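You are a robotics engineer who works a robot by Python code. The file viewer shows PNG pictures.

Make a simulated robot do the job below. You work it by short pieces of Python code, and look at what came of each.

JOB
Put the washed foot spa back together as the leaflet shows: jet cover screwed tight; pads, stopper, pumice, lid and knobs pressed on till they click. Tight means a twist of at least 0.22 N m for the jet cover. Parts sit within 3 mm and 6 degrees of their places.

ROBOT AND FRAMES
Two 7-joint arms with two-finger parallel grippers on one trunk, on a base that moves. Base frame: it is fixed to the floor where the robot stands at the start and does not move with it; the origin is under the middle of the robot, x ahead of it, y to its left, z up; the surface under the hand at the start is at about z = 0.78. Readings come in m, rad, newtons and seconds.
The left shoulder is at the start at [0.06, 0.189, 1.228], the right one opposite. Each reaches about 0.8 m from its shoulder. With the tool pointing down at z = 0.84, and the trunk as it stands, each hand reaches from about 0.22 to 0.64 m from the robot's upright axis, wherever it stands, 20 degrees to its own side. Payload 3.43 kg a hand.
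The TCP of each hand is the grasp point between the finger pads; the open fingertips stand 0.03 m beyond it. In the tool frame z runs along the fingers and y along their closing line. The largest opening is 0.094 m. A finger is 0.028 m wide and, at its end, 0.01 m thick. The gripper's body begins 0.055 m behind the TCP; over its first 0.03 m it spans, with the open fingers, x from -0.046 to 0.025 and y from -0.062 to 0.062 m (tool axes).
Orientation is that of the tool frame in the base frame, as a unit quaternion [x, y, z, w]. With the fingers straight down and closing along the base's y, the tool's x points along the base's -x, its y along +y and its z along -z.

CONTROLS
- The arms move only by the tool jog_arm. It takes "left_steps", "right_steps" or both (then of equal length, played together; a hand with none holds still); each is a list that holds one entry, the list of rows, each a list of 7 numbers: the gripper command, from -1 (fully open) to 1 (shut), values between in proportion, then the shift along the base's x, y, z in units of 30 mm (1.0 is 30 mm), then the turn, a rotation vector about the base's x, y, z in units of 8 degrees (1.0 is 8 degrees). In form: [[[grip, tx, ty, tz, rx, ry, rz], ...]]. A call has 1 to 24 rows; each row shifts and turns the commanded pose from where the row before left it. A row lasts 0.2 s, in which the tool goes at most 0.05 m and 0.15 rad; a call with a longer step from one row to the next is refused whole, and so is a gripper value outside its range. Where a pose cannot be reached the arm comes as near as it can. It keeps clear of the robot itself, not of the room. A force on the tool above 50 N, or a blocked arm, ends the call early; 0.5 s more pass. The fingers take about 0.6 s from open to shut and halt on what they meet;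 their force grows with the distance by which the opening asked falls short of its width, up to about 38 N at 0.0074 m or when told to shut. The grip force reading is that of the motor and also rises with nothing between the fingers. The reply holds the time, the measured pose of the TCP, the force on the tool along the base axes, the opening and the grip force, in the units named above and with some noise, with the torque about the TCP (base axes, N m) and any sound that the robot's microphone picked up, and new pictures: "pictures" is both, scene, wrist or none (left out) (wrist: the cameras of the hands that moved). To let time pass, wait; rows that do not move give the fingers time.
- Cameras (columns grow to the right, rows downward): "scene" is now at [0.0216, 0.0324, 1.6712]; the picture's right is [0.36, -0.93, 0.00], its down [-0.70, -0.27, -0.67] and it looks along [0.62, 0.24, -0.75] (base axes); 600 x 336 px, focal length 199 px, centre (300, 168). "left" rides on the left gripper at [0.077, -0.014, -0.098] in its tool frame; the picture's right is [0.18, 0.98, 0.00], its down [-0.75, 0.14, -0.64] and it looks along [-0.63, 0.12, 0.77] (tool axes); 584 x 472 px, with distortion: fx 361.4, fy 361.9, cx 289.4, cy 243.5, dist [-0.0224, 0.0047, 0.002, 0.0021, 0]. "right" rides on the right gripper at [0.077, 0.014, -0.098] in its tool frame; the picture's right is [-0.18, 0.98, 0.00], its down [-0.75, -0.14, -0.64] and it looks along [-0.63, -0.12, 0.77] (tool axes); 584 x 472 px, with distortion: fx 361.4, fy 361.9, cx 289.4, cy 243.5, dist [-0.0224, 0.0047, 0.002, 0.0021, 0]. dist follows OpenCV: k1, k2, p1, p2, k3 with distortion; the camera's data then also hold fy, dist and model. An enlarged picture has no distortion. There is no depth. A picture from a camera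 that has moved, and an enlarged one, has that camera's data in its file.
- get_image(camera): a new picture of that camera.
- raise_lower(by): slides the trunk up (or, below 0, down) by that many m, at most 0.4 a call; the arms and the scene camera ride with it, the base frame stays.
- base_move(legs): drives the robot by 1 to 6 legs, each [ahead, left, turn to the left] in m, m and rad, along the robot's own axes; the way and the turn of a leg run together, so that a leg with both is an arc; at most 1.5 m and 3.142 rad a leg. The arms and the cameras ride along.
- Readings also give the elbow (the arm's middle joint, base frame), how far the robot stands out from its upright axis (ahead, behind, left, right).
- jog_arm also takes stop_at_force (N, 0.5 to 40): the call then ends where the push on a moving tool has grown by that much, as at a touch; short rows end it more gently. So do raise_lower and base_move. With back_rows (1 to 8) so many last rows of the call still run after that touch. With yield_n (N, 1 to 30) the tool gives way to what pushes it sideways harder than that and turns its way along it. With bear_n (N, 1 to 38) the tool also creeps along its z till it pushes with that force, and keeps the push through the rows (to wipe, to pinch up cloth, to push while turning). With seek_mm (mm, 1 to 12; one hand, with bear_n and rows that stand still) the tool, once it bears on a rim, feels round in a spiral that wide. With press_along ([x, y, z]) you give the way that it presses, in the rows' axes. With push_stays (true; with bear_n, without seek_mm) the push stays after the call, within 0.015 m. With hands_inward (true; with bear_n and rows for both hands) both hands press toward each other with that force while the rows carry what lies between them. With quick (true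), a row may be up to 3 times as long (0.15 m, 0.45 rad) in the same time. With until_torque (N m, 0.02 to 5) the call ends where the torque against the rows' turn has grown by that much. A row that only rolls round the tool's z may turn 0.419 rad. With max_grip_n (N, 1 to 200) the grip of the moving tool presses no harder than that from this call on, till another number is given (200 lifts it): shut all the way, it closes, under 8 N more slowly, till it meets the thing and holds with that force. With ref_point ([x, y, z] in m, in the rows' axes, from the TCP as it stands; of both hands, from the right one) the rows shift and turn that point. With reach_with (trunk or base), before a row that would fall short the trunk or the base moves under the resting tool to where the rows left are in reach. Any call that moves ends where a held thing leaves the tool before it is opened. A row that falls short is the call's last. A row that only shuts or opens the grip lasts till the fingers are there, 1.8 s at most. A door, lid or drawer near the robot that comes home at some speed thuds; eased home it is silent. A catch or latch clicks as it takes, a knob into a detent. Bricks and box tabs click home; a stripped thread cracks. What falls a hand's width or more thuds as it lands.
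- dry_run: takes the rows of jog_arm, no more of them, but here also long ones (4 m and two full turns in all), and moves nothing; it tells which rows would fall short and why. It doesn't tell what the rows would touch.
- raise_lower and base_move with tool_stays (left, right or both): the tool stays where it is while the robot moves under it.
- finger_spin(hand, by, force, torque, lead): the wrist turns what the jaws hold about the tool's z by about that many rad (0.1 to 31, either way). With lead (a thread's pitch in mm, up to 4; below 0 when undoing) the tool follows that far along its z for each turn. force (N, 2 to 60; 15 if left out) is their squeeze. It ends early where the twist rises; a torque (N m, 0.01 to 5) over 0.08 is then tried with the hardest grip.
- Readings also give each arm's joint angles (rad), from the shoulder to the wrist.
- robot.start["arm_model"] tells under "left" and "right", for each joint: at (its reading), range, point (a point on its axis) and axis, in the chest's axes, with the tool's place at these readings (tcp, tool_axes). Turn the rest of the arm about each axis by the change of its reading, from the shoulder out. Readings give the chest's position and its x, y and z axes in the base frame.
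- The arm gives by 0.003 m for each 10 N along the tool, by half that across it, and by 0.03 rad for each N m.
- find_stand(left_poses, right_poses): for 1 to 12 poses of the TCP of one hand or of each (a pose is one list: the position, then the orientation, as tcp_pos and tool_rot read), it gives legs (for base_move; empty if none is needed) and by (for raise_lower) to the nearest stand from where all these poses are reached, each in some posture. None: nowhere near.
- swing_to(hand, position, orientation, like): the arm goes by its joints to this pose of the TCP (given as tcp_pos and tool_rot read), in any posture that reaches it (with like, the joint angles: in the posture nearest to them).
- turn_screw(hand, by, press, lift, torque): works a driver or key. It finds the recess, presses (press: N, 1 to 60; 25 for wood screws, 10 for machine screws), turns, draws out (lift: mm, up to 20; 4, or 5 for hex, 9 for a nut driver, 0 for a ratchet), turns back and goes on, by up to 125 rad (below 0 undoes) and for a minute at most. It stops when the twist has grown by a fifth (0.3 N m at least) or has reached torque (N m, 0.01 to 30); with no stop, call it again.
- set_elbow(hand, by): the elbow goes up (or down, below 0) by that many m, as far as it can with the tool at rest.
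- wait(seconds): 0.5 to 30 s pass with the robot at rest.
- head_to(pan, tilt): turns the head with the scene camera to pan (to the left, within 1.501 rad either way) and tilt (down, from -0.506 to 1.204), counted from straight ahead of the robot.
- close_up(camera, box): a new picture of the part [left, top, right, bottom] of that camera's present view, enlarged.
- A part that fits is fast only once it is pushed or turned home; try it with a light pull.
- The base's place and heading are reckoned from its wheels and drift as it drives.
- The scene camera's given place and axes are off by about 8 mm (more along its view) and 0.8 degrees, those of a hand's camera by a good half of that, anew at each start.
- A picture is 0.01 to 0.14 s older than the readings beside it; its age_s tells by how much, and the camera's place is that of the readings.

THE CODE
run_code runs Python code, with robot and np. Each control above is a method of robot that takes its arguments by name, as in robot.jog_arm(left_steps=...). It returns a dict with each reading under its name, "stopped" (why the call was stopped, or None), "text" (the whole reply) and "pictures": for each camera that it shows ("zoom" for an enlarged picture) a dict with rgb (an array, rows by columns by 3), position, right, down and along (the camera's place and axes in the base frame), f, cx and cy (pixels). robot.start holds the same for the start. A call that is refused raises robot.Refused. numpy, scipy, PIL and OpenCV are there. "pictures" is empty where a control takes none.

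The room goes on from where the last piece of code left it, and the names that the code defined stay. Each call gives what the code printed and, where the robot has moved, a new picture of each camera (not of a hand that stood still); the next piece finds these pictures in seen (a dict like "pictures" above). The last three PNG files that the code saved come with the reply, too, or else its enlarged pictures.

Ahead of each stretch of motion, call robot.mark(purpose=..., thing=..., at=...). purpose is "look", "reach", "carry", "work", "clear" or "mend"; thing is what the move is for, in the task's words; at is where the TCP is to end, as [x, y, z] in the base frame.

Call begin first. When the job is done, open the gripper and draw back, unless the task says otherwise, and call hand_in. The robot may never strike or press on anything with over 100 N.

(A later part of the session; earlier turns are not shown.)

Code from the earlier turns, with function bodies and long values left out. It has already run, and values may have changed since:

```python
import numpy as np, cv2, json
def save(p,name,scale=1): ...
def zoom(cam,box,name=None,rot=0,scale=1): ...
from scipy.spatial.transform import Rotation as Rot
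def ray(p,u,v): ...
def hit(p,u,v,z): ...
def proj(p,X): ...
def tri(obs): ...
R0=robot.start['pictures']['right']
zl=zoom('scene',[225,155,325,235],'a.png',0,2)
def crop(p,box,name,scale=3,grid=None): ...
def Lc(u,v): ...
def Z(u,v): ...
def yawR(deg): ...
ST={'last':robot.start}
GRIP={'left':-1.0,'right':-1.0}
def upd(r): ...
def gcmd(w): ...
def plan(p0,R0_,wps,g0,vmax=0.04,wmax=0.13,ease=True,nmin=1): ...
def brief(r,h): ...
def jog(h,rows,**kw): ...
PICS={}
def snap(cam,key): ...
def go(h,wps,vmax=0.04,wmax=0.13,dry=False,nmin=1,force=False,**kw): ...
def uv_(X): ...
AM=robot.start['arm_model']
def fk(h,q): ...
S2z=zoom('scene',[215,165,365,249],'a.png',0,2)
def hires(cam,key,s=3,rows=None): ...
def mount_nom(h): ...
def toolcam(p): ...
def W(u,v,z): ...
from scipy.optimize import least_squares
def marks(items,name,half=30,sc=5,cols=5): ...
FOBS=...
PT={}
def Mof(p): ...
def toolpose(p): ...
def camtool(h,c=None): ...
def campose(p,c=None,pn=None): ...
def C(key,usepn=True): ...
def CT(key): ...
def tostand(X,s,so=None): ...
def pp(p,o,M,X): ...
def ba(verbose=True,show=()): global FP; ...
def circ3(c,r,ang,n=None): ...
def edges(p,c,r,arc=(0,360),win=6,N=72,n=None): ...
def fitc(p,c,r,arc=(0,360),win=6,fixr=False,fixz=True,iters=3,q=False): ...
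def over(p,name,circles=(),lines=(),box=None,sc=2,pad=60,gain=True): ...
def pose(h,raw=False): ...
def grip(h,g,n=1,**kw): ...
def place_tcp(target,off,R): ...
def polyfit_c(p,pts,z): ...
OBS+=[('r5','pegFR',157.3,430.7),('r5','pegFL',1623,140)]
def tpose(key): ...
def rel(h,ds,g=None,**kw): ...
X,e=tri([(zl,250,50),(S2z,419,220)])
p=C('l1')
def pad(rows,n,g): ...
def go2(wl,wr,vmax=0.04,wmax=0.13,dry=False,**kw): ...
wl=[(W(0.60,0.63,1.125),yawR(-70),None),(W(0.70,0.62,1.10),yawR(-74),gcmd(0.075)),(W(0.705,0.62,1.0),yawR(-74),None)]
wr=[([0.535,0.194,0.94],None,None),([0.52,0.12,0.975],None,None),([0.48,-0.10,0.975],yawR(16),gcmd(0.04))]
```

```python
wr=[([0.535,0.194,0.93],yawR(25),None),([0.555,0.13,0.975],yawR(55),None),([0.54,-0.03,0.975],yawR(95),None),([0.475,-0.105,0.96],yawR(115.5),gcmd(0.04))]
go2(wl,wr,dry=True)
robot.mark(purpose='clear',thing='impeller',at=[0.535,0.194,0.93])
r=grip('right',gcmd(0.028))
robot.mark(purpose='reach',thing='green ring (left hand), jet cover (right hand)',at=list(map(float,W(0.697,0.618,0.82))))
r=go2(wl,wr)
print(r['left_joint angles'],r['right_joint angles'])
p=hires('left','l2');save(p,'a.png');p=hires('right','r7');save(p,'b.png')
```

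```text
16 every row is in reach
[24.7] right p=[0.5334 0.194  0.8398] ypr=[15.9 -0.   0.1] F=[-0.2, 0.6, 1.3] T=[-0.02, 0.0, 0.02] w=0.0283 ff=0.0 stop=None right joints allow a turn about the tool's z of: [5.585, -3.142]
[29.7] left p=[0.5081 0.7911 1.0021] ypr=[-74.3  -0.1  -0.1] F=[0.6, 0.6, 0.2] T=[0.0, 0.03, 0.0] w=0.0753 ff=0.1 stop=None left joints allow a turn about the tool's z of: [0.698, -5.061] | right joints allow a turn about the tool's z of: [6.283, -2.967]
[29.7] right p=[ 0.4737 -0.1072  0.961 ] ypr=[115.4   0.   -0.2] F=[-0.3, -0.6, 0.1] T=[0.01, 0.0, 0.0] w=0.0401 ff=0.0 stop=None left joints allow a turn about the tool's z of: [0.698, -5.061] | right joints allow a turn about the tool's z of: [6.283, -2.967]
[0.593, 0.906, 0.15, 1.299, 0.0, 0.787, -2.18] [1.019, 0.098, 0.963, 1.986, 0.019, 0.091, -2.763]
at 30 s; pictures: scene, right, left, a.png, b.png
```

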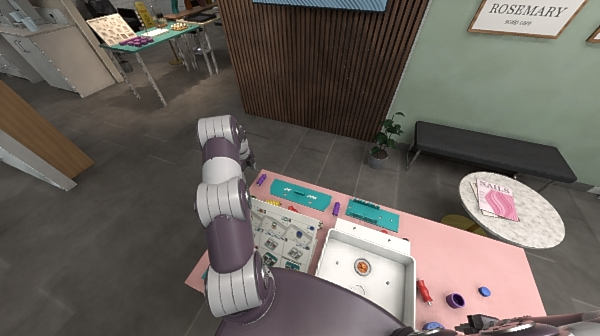

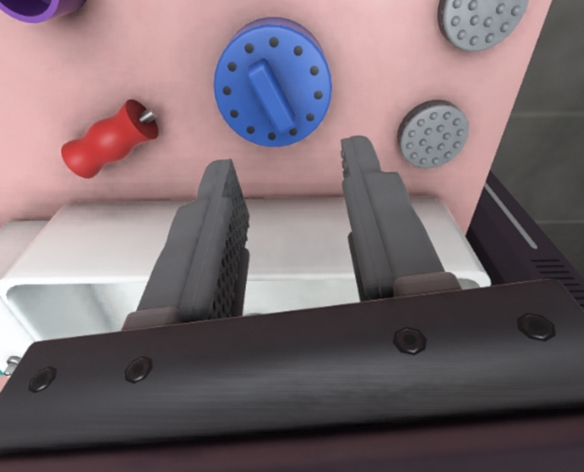

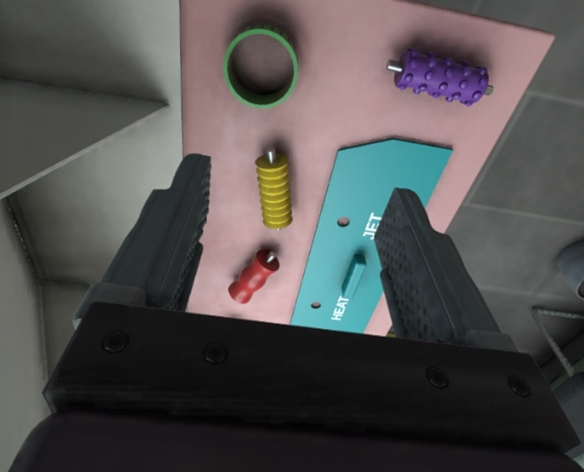

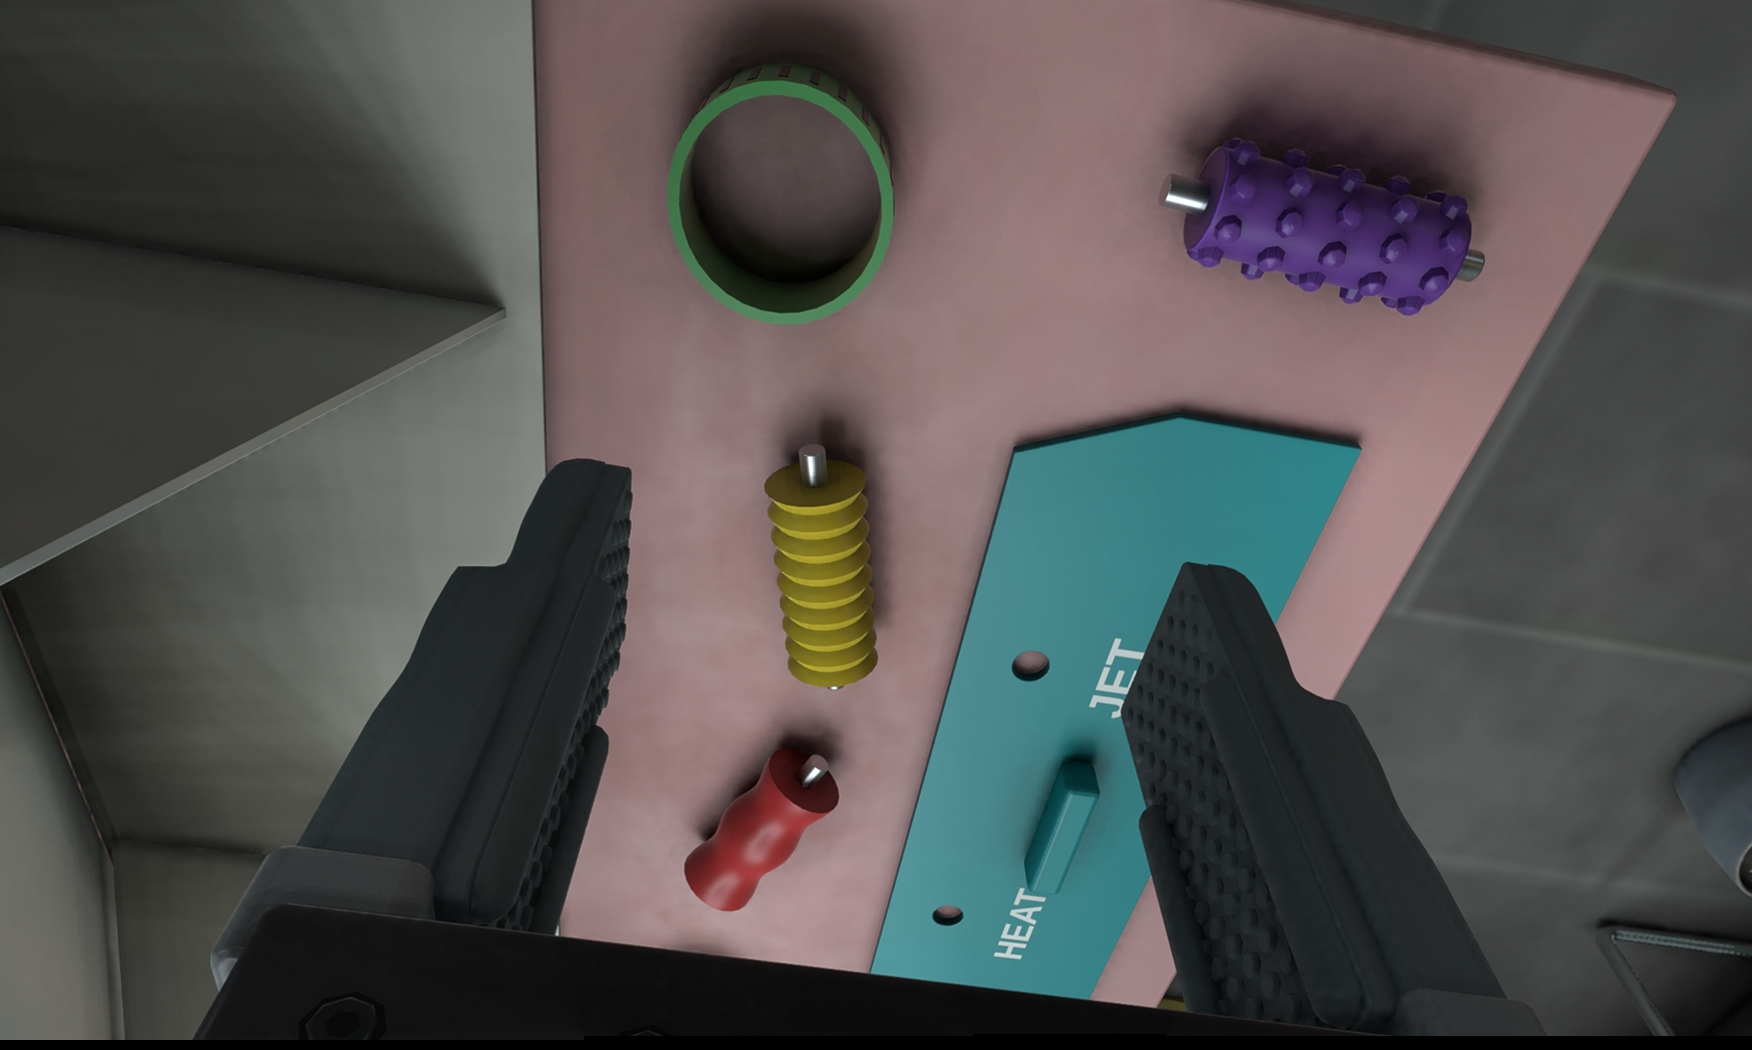

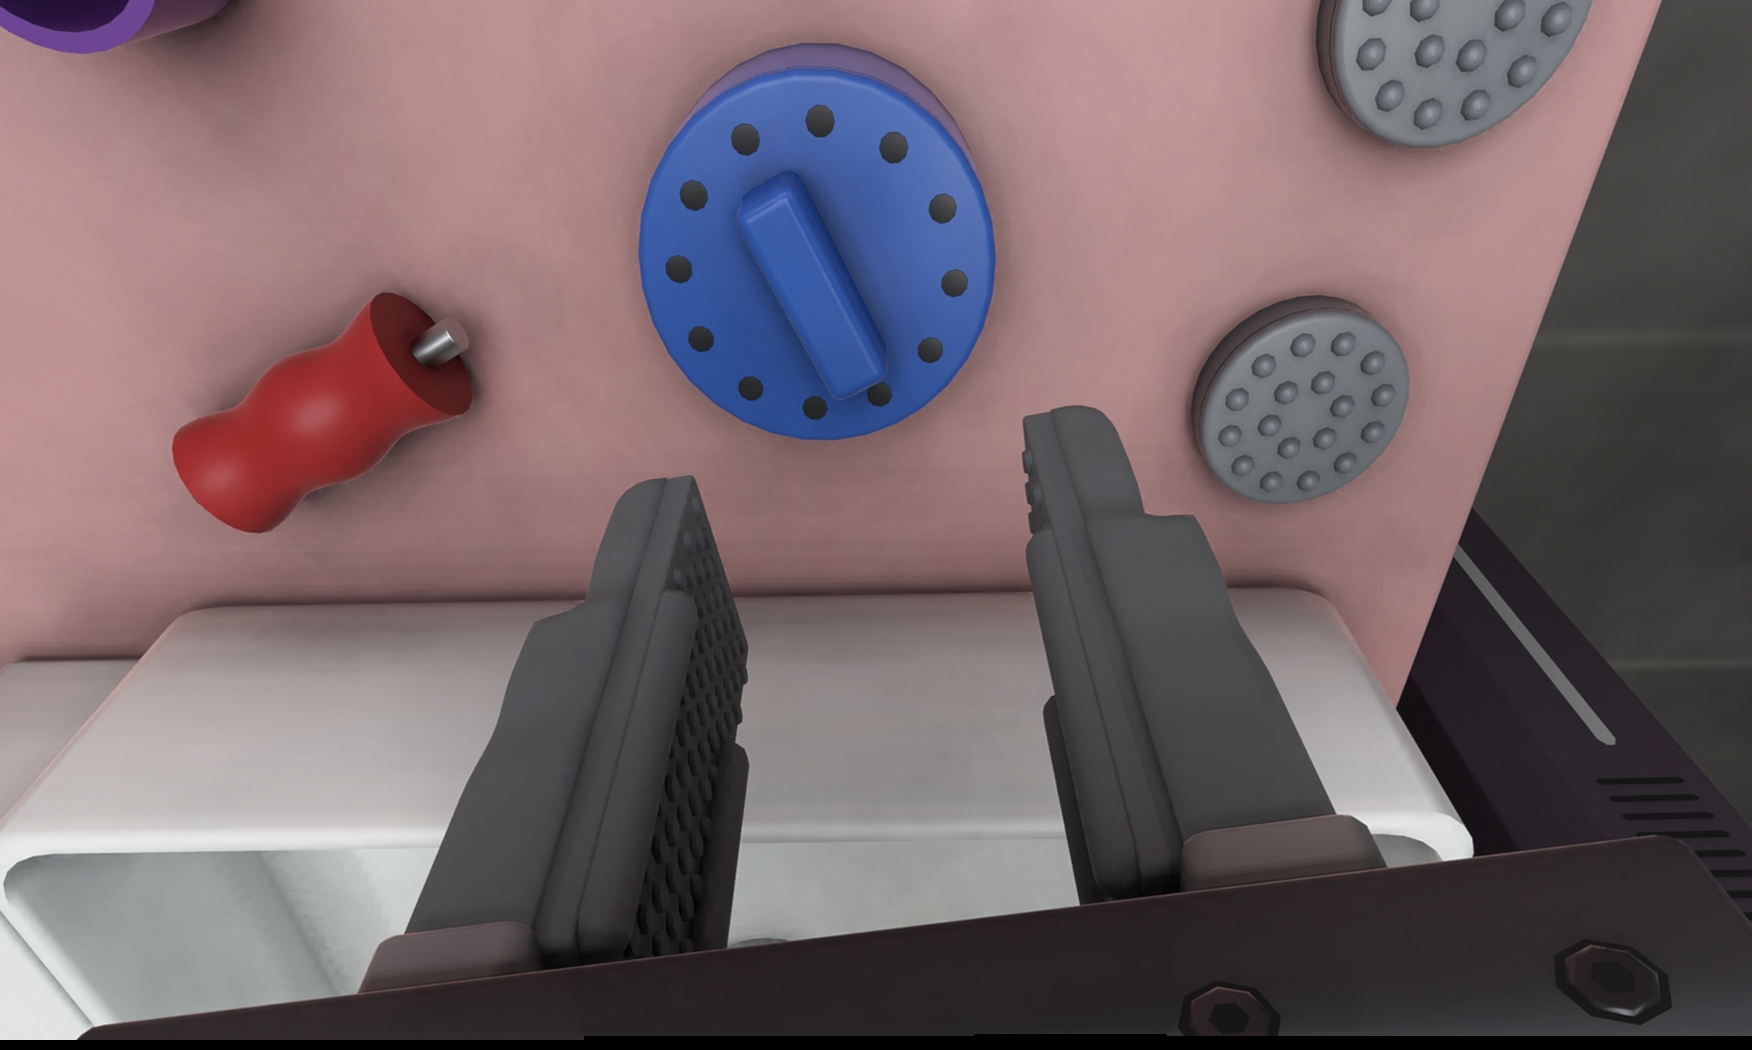

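```python
f=[('l1',-1,'tip',559,456),('l1',-1,'sh',366,554),('l1',1,'tip',1246,572),('l1',1,'tipb',1176,712),('l1',1,'sh',1422,716),('l2',-1,'tip',632,467),('l2',-1,'sh',457,567),('l2',1,'tip',1185,561),('l2',1,'tipb',1121,710),('l2',1,'sh',1349,707),
('l1','pax',1606,655),('l2','pax',1168,191),('r6','pegFR',101,487),('r6','pin',877,569)]
marks(f,'a.png')
for k,pts in [('l1',[(1450,544),(1505,585),(1457,644),(1385,575)]),('l2',[(668,195),(780,80),(894,200),(788,323)])]:
    p=C(k);c,r_=polyfit_c(p,pts,0.80);print(c,r_)
```

```text
[0.4899 0.7869 0.8   ] 0.030298212355154442
[0.4872 0.7842 0.8   ] 0.028892714223330878
at 30 s; pictures: a.png
```

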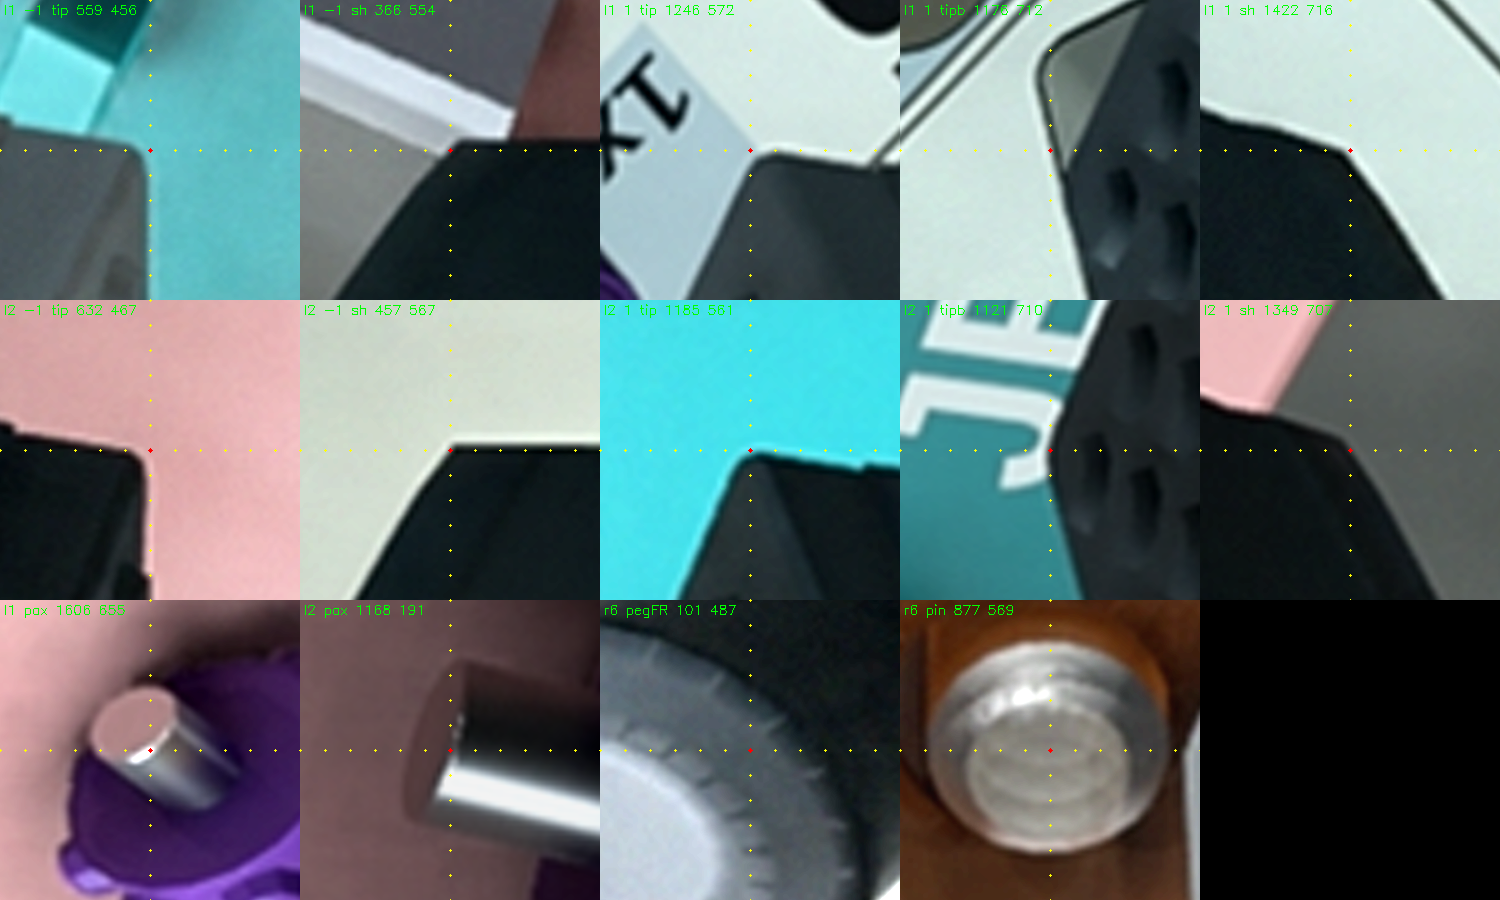

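```python
FOBS+=[('l1',-1,'tip',558.4,455),('l1',-1,'sh',366.8,552.4),('l1',1,'tip',1247.6,571.6),('l1',1,'tipb',1179,716.5),('l1',1,'sh',1421.4,716.6),('l2',-1,'tip',630.8,467.6),('l2',-1,'sh',457.6,566),('l2',1,'tip',1183,560.6),('l2',1,'tipb',1120,710),('l2',1,'sh',1348,705.2)]
OBS+=[('l1','pax',1602.6,650),('l2','pax',1164.6,189.6),('r6','pin',876.7,574.3)]
p=C('l2');c,r_=polyfit_c(p,[(668,195),(780,80),(894,200),(788,323)],0.80);c,r_=fitc(p,c,r_,win=5);OBS.append(('l2','gring',*proj(p,c)[0]))
p=C('l1');c1,r1=polyfit_c(p,[(1450,544),(1505,585),(1457,644),(1385,575)],0.80);c1,r1=fitc(p,c1,r1,arc=(-90,170),win=5);OBS.append(('l1','gring',*proj(p,c1)[0]));over(p,'b.png',[(c1,r1)],sc=4)
ba(show=('pax','gring','pin','seat'))
p=C('l2');c,r_=fitc(p,PT['gring'],0.0285,win=5);ci,ri=fitc(p,c,0.0255,win=4);over(p,'a.png',[(c,r_),(ci,ri),([c[0],c[1],0.78],r_)],sc=3)
print(uv_(c))
def ik(h,tp,R,q0,j6=None,chest=None):
    r=ST['last'];cp=np.array(r['chest position']) if chest is None else chest[0];CA=np.array(r['chest axes']).T if chest is None else chest[1]
    lo,hi=np.array(AM[h]['range']).T
    def res(q):
        t,Rm,_=fk(h,q);return np.r_[(cp+CA@t-tp)*10,Rot.from_matrix(CA@Rm@R.as_matrix().T).as_rotvec(),0.003*(q-q0),[0 if j6 is None else 0.1*(q[5]-j6)]]
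    s=least_squares(res,np.clip(q0,lo+1e-3,hi-1e-3),bounds=(lo,hi));return s.x,np.abs(s.fun[:6]).max()
def armpts(h,q,chest=None):
    r=ST['last'];cp=np.array(r['chest position']) if chest is None else chest[0];CA=np.array(r['chest axes']).T if chest is None else chest[1]
    t,Rm,pts=fk(h,q);return cp+np.vstack([pts,t])@CA.T
CARD=(W(0.583,0.237,1.04),W(0.583,0.657,1.04))
def cardgap(h,q,chest=None):
    P=armpts(h,q,chest);E=np.linspace(*CARD,85);out=[]
    for i in (3,4,5,6):
        S=np.linspace(P[i],P[i+1],30);out.append(np.linalg.norm(S[:,None]-E[None],axis=2).min())
    return np.round(out,3)
q0=np.array(ST['last']['left_joint angles'])
for j6 in (None,0.3,0.6,0.8,0.95):
    q,e=ik('left',np.array([c[0],c[1],0.82]),yawR(-74),q0,j6);print(j6,q,'%.4f'%e,cardgap('left',q))
```

```text
circle [0.4869 0.784  0.8   ] r 0.0290 n 72 inl 0.99 px [780.4 210. ]
circle [0.4909 0.7879 0.8   ] r 0.0293 n 53 inl 0.91 px [1437.1  601.8]
b.png box [1310, 485, 1565, 713] sc 4.00
left [ 6.1  -5.03 -2.86  3.59 -1.14  0.75] +- [0.49 0.49 1.06 2.8  3.4  1.76]
right [-5.15 -1.38  3.16  0.87 -4.91  1.68] +- [0.39 0.27 1.02 1.63 2.13 1.25]
scene [-0. -0.  0. -0. -0.  0.] +- [ 6.  6.  6. 10. 10. 10.]
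FP [0.0135 0.0005 0.03   0.0139 0.0143 0.0007] rms 0.36626337112656393 stands {}
pin [0.5339 0.1941 0.8223] [0.7 0.3 1.7]
seat [0.5343 0.1942 0.8074] [0.7 0.3 1.7]
pax [0.5668 0.8347 0.7969] [0.9 0.8 3. ]
gring [0.4794 0.7883 0.805 ] [0.7 0.8 2.1]
pose noise mm/mrad {'r5': [np.float64(0.3), np.float64(0.9), np.float64(0.3), np.float64(0.1), np.float64(-0.1), np.float64(1.1)]}
circle [0.4794 0.7884 0.805 ] r 0.0288 n 72 inl 0.97 px [780.3 210. ]
circle [0.4794 0.7883 0.805 ] r 0.0257 n 72 inl 1.00 px [780.3 210.1]
a.png box [606, 2, 953, 383] sc 2.89
[0.6792 0.6245 0.805 ]
None [ 0.6345  1.3024  0.22    1.1019  0.0013  0.5172 -2.2173] 0.0000 [0.147 0.081 0.097 0.128]
0.3 [ 0.6345  1.5004 -0.2047  1.3649  0.0014  0.4777 -2.2174] 0.0027 [0.151 0.083 0.097 0.128]
0.6 [ 0.6345  1.1652  0.5779  0.8009  0.0012  0.5977 -2.2171] 0.0000 [0.138 0.077 0.097 0.128]
0.8 [ 0.6345  1.0949  1.0145  0.236   0.0009  0.7964 -2.2169] 0.0000 [0.114 0.065 0.097 0.128]
0.95 [ 0.6345  1.1253  1.1053  0.0349  0.0009  0.8771 -2.2168] 0.0009 [0.104 0.059 0.098 0.129]
at 30 s; pictures: b.png, a.png
```

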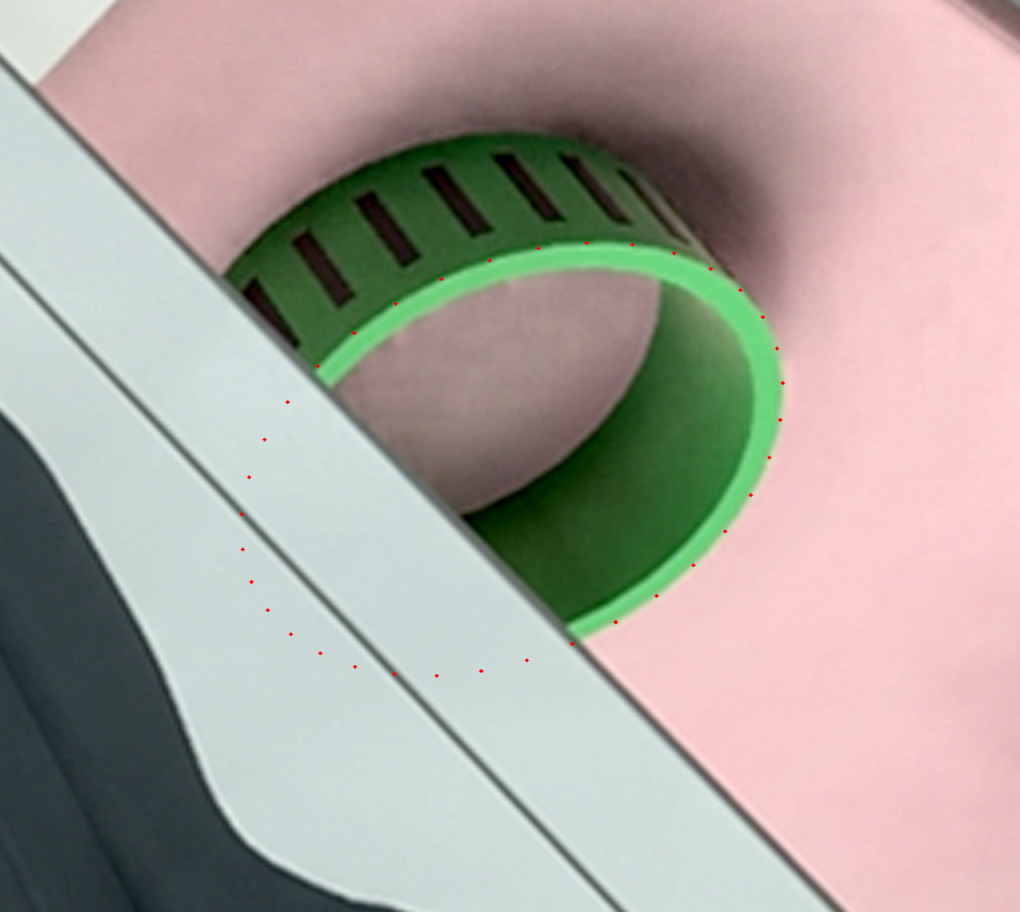

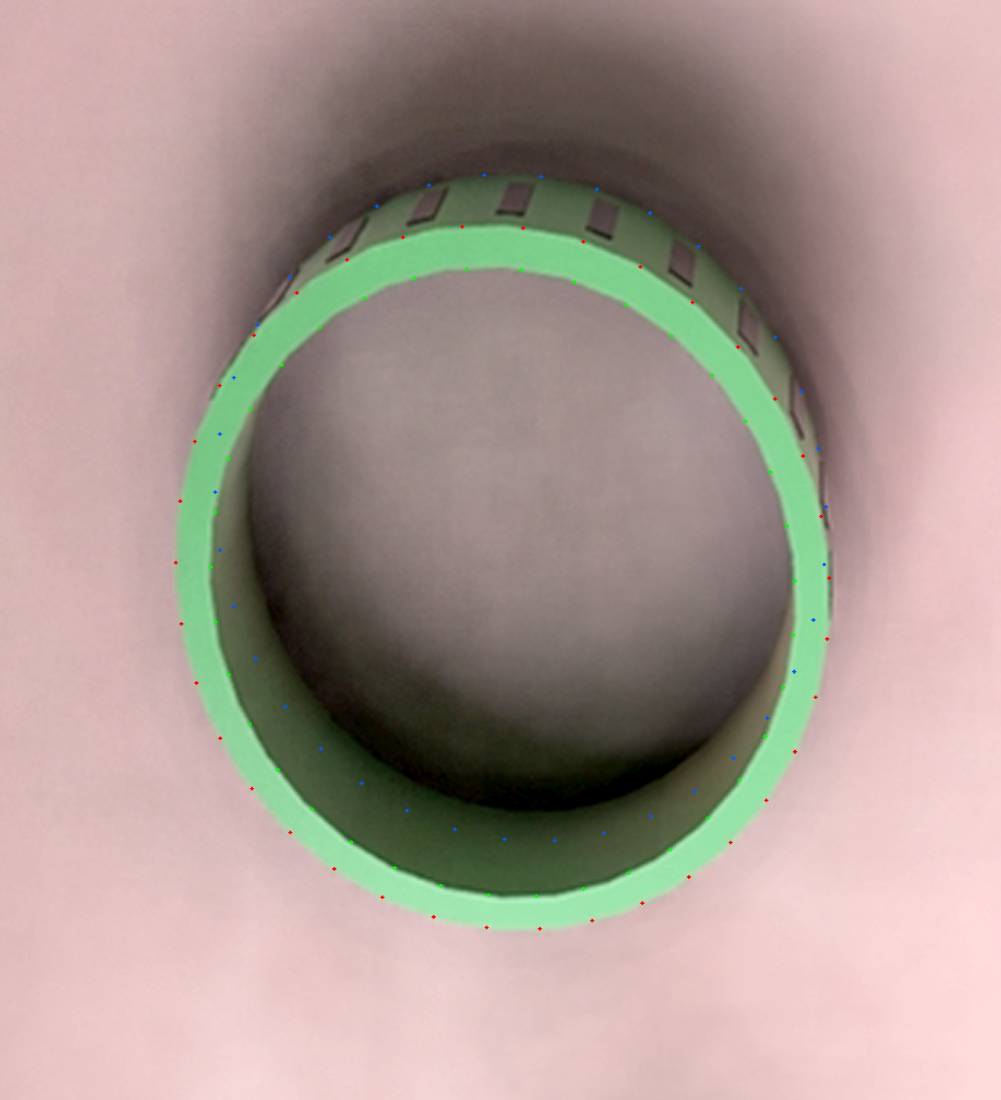

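```python
g=PT['gring'].copy()
r=go('left',[(W(0.698,0.623,0.92),yawR(-74),None),([g[0],g[1],0.865],yawR(-74),gcmd(0.074))],vmax=0.035)
print(r['left_joint angles'],cardgap('left',r['left_joint angles']))
p=hires('left','l3');save(p,'a.png');zoom('scene',[190,110,330,230],'b.png',0,1.5)
```

```text
[31.2] left p=[0.4769 0.7899 0.8653] ypr=[-73.8   0.    0. ] F=[-0.7, 0.3, -0.7] T=[-0.01, 0.02, 0.01] w=0.0753 ff=0.1 stop=None left joints allow a turn about the tool's z of: [0.698, -5.236]
[0.642, 1.148, 0.251, 1.208, 0.003, 0.534, -2.222] [0.19  0.097 0.092 0.1  ]
at 31 s; pictures: scene, left, a.png, b.png
```

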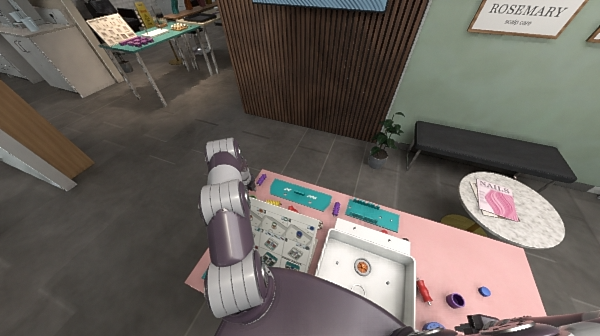

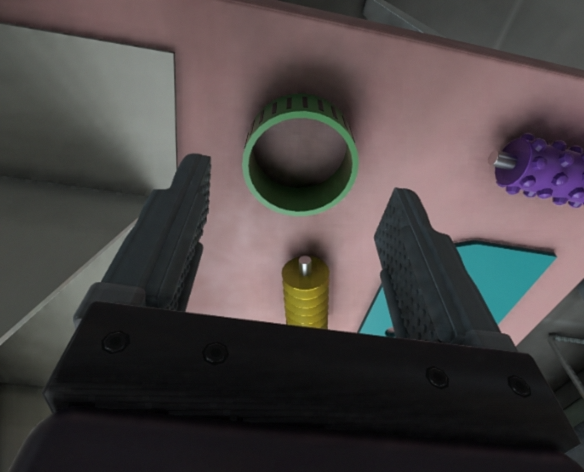

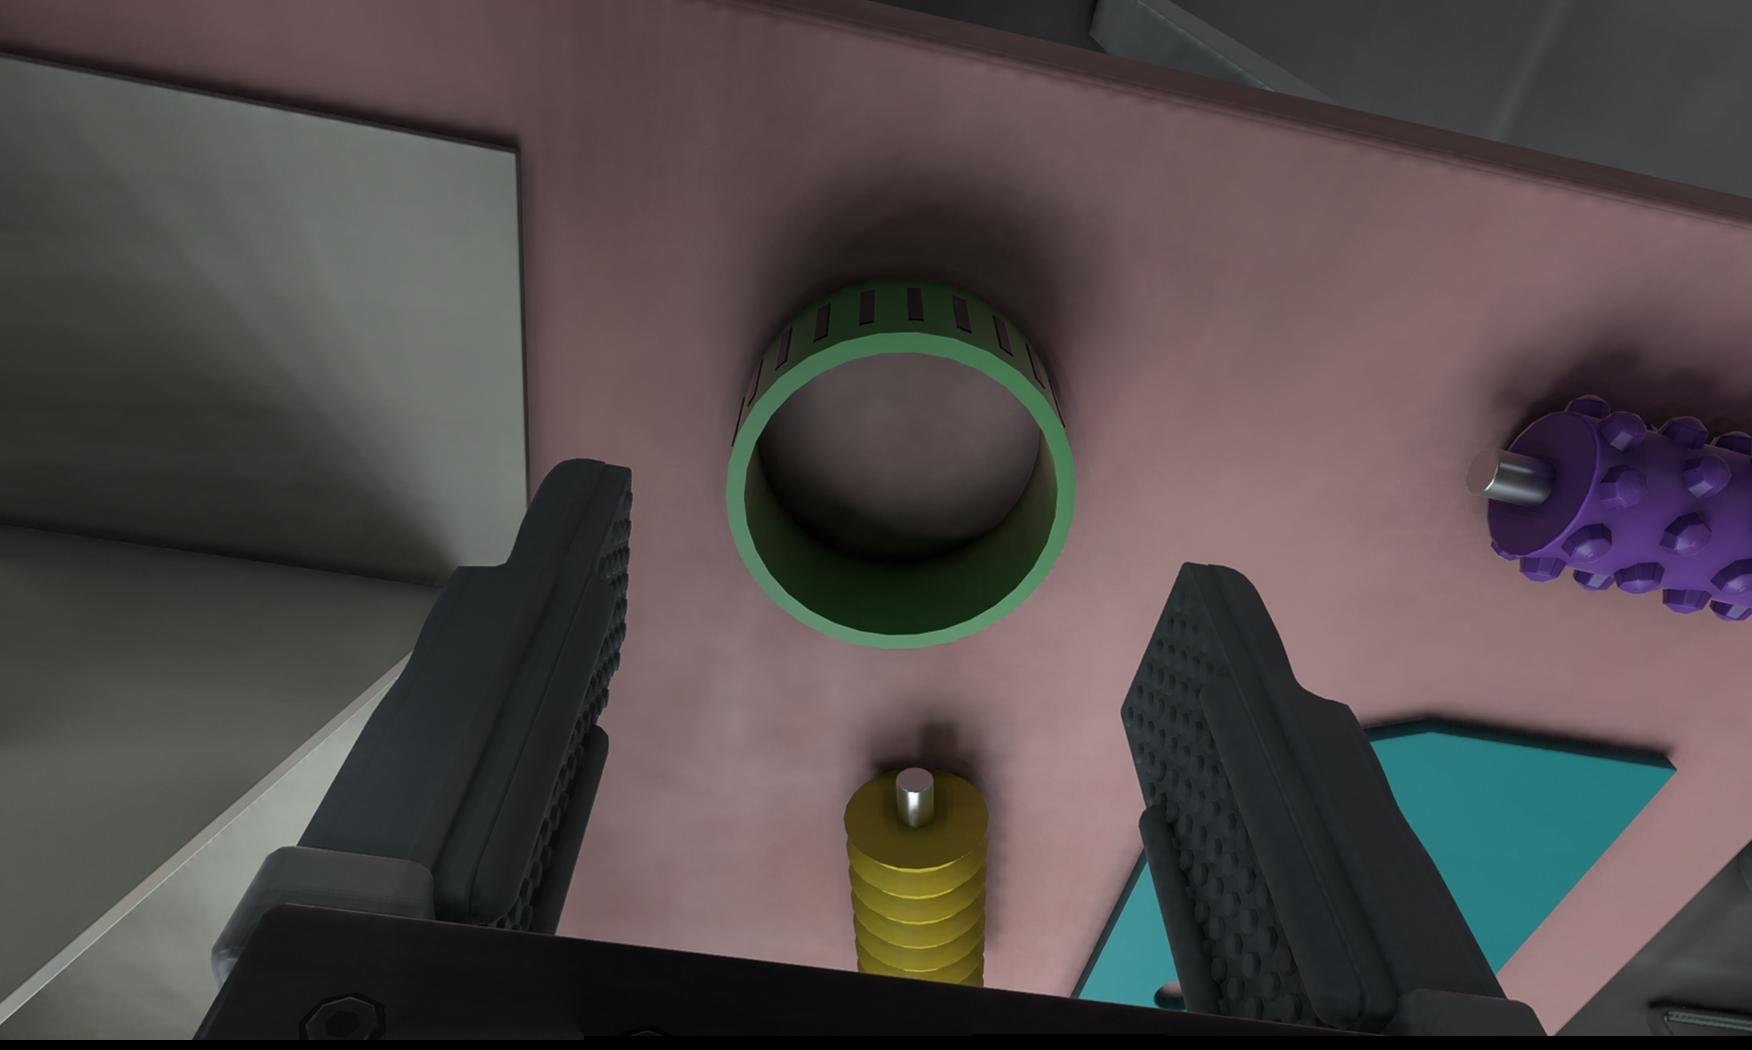

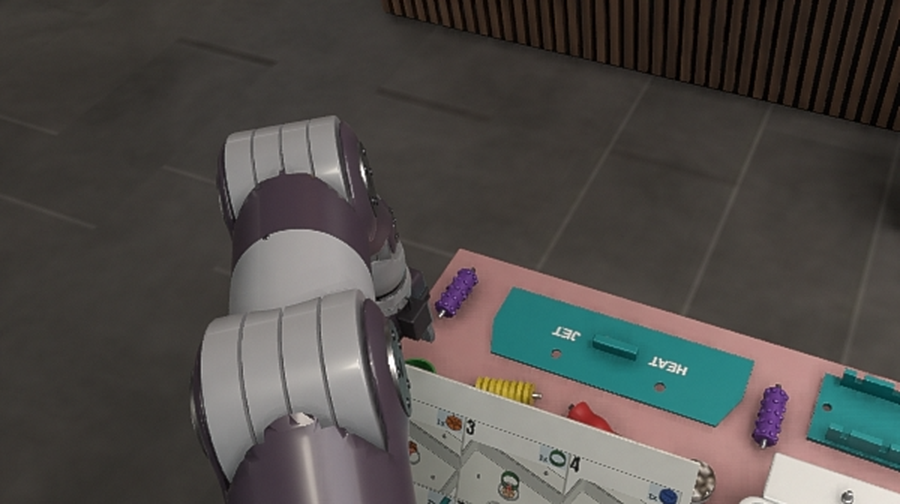

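```python
p=C('l3');c,r_=polyfit_c(p,[(727,495),(905,333),(1076,480),(900,648)],0.805);c,r_=fitc(p,c,r_,win=4);OBS.append(('l3','gring',*proj(p,c)[0]))
OBS+=[('l3','pax',1483,473),('l3','yax',914.5,781),('l2','yax',812,451.5),('l3','lidc1',1675,769.5),('l2','lidc1',1361,448.5),('l3','stc',517,152.5),('l1','stc',1378,441)]
ba(show=('pax','gring','yax','lidc1','stc'))
tp,R=tpose('l3');d=PT['gring']-tp;print('ring from tcp',d)
```

```text
circle [0.4779 0.7887 0.805 ] r 0.0287 n 71 inl 1.00 px [900.  506.4]
left [ 6.04 -4.44 -3.19  6.93  0.51  2.64] +- [0.4  0.3  1.02 1.67 2.14 1.25]
right [-5.13 -1.4   3.07  0.73 -4.6   1.64] +- [0.39 0.27 1.01 1.63 2.07 1.25]
scene [ 0.  0.  0.  0. -0. -0.] +- [ 6.  6.  6. 10. 10. 10.]
FP [0.0135 0.0006 0.0301 0.014  0.0142 0.0005] rms 0.3801222588834996 stands {}
pax [0.567  0.8345 0.7941] [0.7 0.5 1.5]
gring [0.4785 0.7879 0.8031] [0.4 0.6 1.3]
yax [0.5146 0.7265 0.7934] [0.5 0.9 1.6]
lidc1 [0.6702 0.799  0.7829] [1.1 0.7 1.7]
stc [0.4034 0.8044 0.7803] [0.5 0.5 1.3]
pose noise mm/mrad {'r5': [np.float64(0.3), np.float64(0.9), np.float64(0.3), np.float64(0.1), np.float64(-0.1), np.float64(1.1)]}
ring from tcp [ 0.0021 -0.0016 -0.0615]
at 31 s; pictures: none, as the robot has not moved
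```

```python
r=rel('left',[[0.0021,-0.0016,-0.014],[0,0,-0.018],[0,0,-0.0105]])
r=grip('left',1.0,max_grip_n=15)
p=hires('left','l4')
robot.mark(purpose='carry',thing='green ring',at=[0.534,0.194,0.843])
assert 0.05<r['left_gripper_width']<0.06
r=go('left',[([0.479,0.788,0.865],None),(W(0.70,0.62,0.93),None),(W(0.71,0.56,1.0),None),(W(0.70,0.22,1.0),None),(W(0.60,0.07,0.98),None),([0.534,0.194,0.94],yawR(-74))])
p=hires('left','l5');save(p,'a.png')
```

```text
[32.1] left p=[0.4781 0.7882 0.8215] ypr=[-73.8   0.    0. ] F=[0.4, 0.4, -0.3] T=[0.01, -0.03, 0.0] w=0.0753 ff=0.1 stop=None left joints allow a turn about the tool's z of: [0.698, -5.236]
[33.9] left p=[0.4779 0.7868 0.8224] ypr=[-73.8   0.1   0.1] F=[0.6, 0.3, 1.1] T=[0.0, -0.01, -0.01] w=0.0568 ff=14.7 stop=None left joints allow a turn about the tool's z of: [0.698, -5.236]
[39.3] left p=[0.5362 0.1913 0.9372] ypr=[-73.8  -0.1  -0.1] F=[-0.6, -0.3, 0.8] T=[-0.04, -0.04, 0.03] w=0.0568 ff=14.5 stop=None left joints allow a turn about the tool's z of: [2.269, -3.665]
at 39 s; pictures: scene, left, a.png
```

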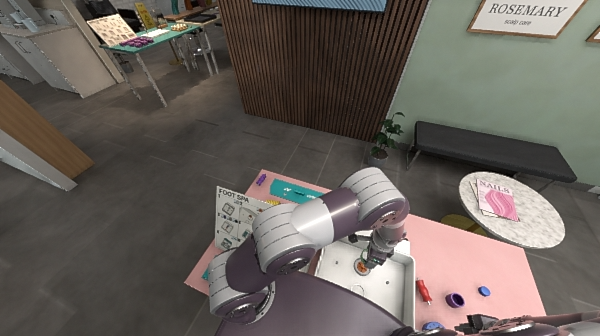

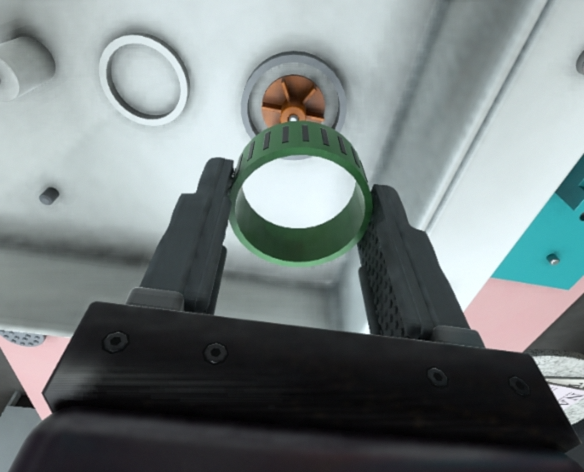

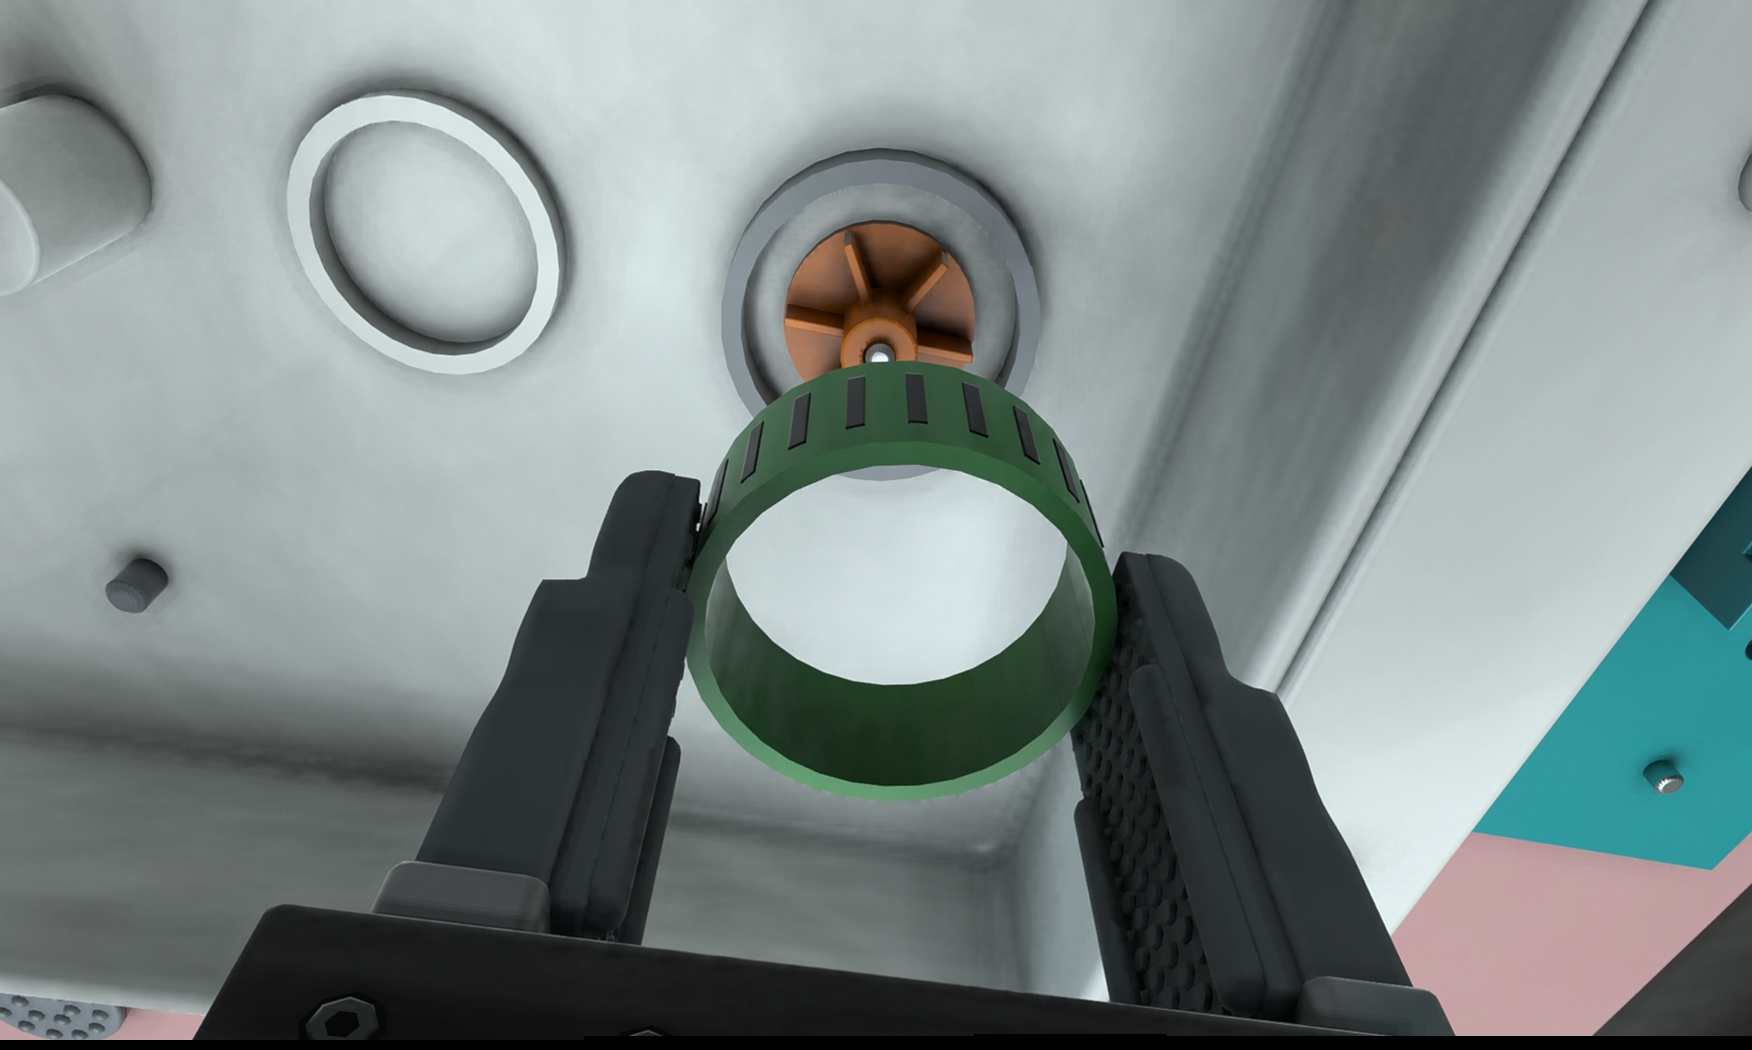

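```python
def fitcyl(p,c,circs,n=(0,0,1),tilt=True,fixz=False,win=5,iters=3,name=None,sc=2.5):
    """circs: (r,dz along n,arc); returns centre, normal"""
    x=np.r_[np.array(c,float),n[0]/n[2],n[1]/n[2]];o=np.array(p['position'])
    def nn(x): v=np.array([x[3],x[4],1.]);return v/np.linalg.norm(v)
    z0=x[2]
    for it in range(iters):
        D=[]
        for r,dz,arc in circs:
            E=edges(p,x[:3]+dz*nn(x),r,arc,win if it==0 else max(2.5,win/(it+1)),N=max(12,int((arc[1]-arc[0])/4)),n=nn(x));D.append(np.array([ray(p,*e)[1] for e in E]).reshape(-1,3))
        def res(x):
            N=nn(x);out=[]
            for (r,dz,arc),ds in zip(circs,D):
                cc=x[:3]+dz*N;X=o+ds*(((cc-o)@N)/(ds@N))[:,None];out.append((np.linalg.norm(X-cc,axis=1)-r)*1000)
            return np.r_[np.concatenate(out),(x[3:]-[n[0]/n[2],n[1]/n[2]])*(0.5 if tilt else 1e3),(x[2]-z0)*(1e5 if fixz else 0)]
        s=least_squares(res,x,loss='soft_l1' if fixz or not tilt else 'cauchy',f_scale=0.15,x_scale=[1e-3]*3+[1e-2]*2);x=s.x
    e=np.abs(res(x));print('cyl',x[:3],'tilt deg',np.round(np.degrees(x[3:]),2),'inl %.2f'%(e<0.25).mean(),len(e))
    if name: over(p,name,[(x[:3]+dz*nn(x),r,nn(x)) for r,dz,arc in circs],sc=sc)
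    return x[:3],nn(x)
q=CT('l5');c,r_=polyfit_c(q,[(687,630),(905,441),(1118,610),(900,800)],0.019);print(c,r_)
hc,hn=fitcyl(q,c,[(0.0287,0,(-60,60)),(0.0287,0,(130,230)),(0.0257,0,(0,360)),(0.0287,0.024,(-55,55)),(0.0257,0.024,(130,230))],name='a.png')
p=C('l5');c,r_=polyfit_c(p,[(722,315),(880,159),(1041,320),(890,481)],0.8075);c,r_=fitc(p,c,r_,win=4);over(p,'b.png',[(c,r_)],sc=3)
OBS+=[('l5','seat',*proj(p,c)[0]),('l5','pin',879.5,358),('l5','p1pin',1668.5,785)]
marks([('l5','pin',879.5,358),('l5','p1pin',1668.5,785),('l5','pegNR',122,598)],'c.png',cols=3)
```

```text
[0.0001 0.0007 0.019 ] 0.029065059781594182
cyl [ 0.0018 -0.0001  0.0164] tilt deg [ 0.47 -0.39] inl 1.00 199
a.png box [620, 300, 1177, 859] sc 1.97
circle [0.5329 0.1929 0.8075] r 0.0339 n 58 inl 0.97 px [879.8 334.8]
b.png box [660, 99, 1099, 540] sc 2.49
at 39 s; pictures: a.png, b.png, c.png
```

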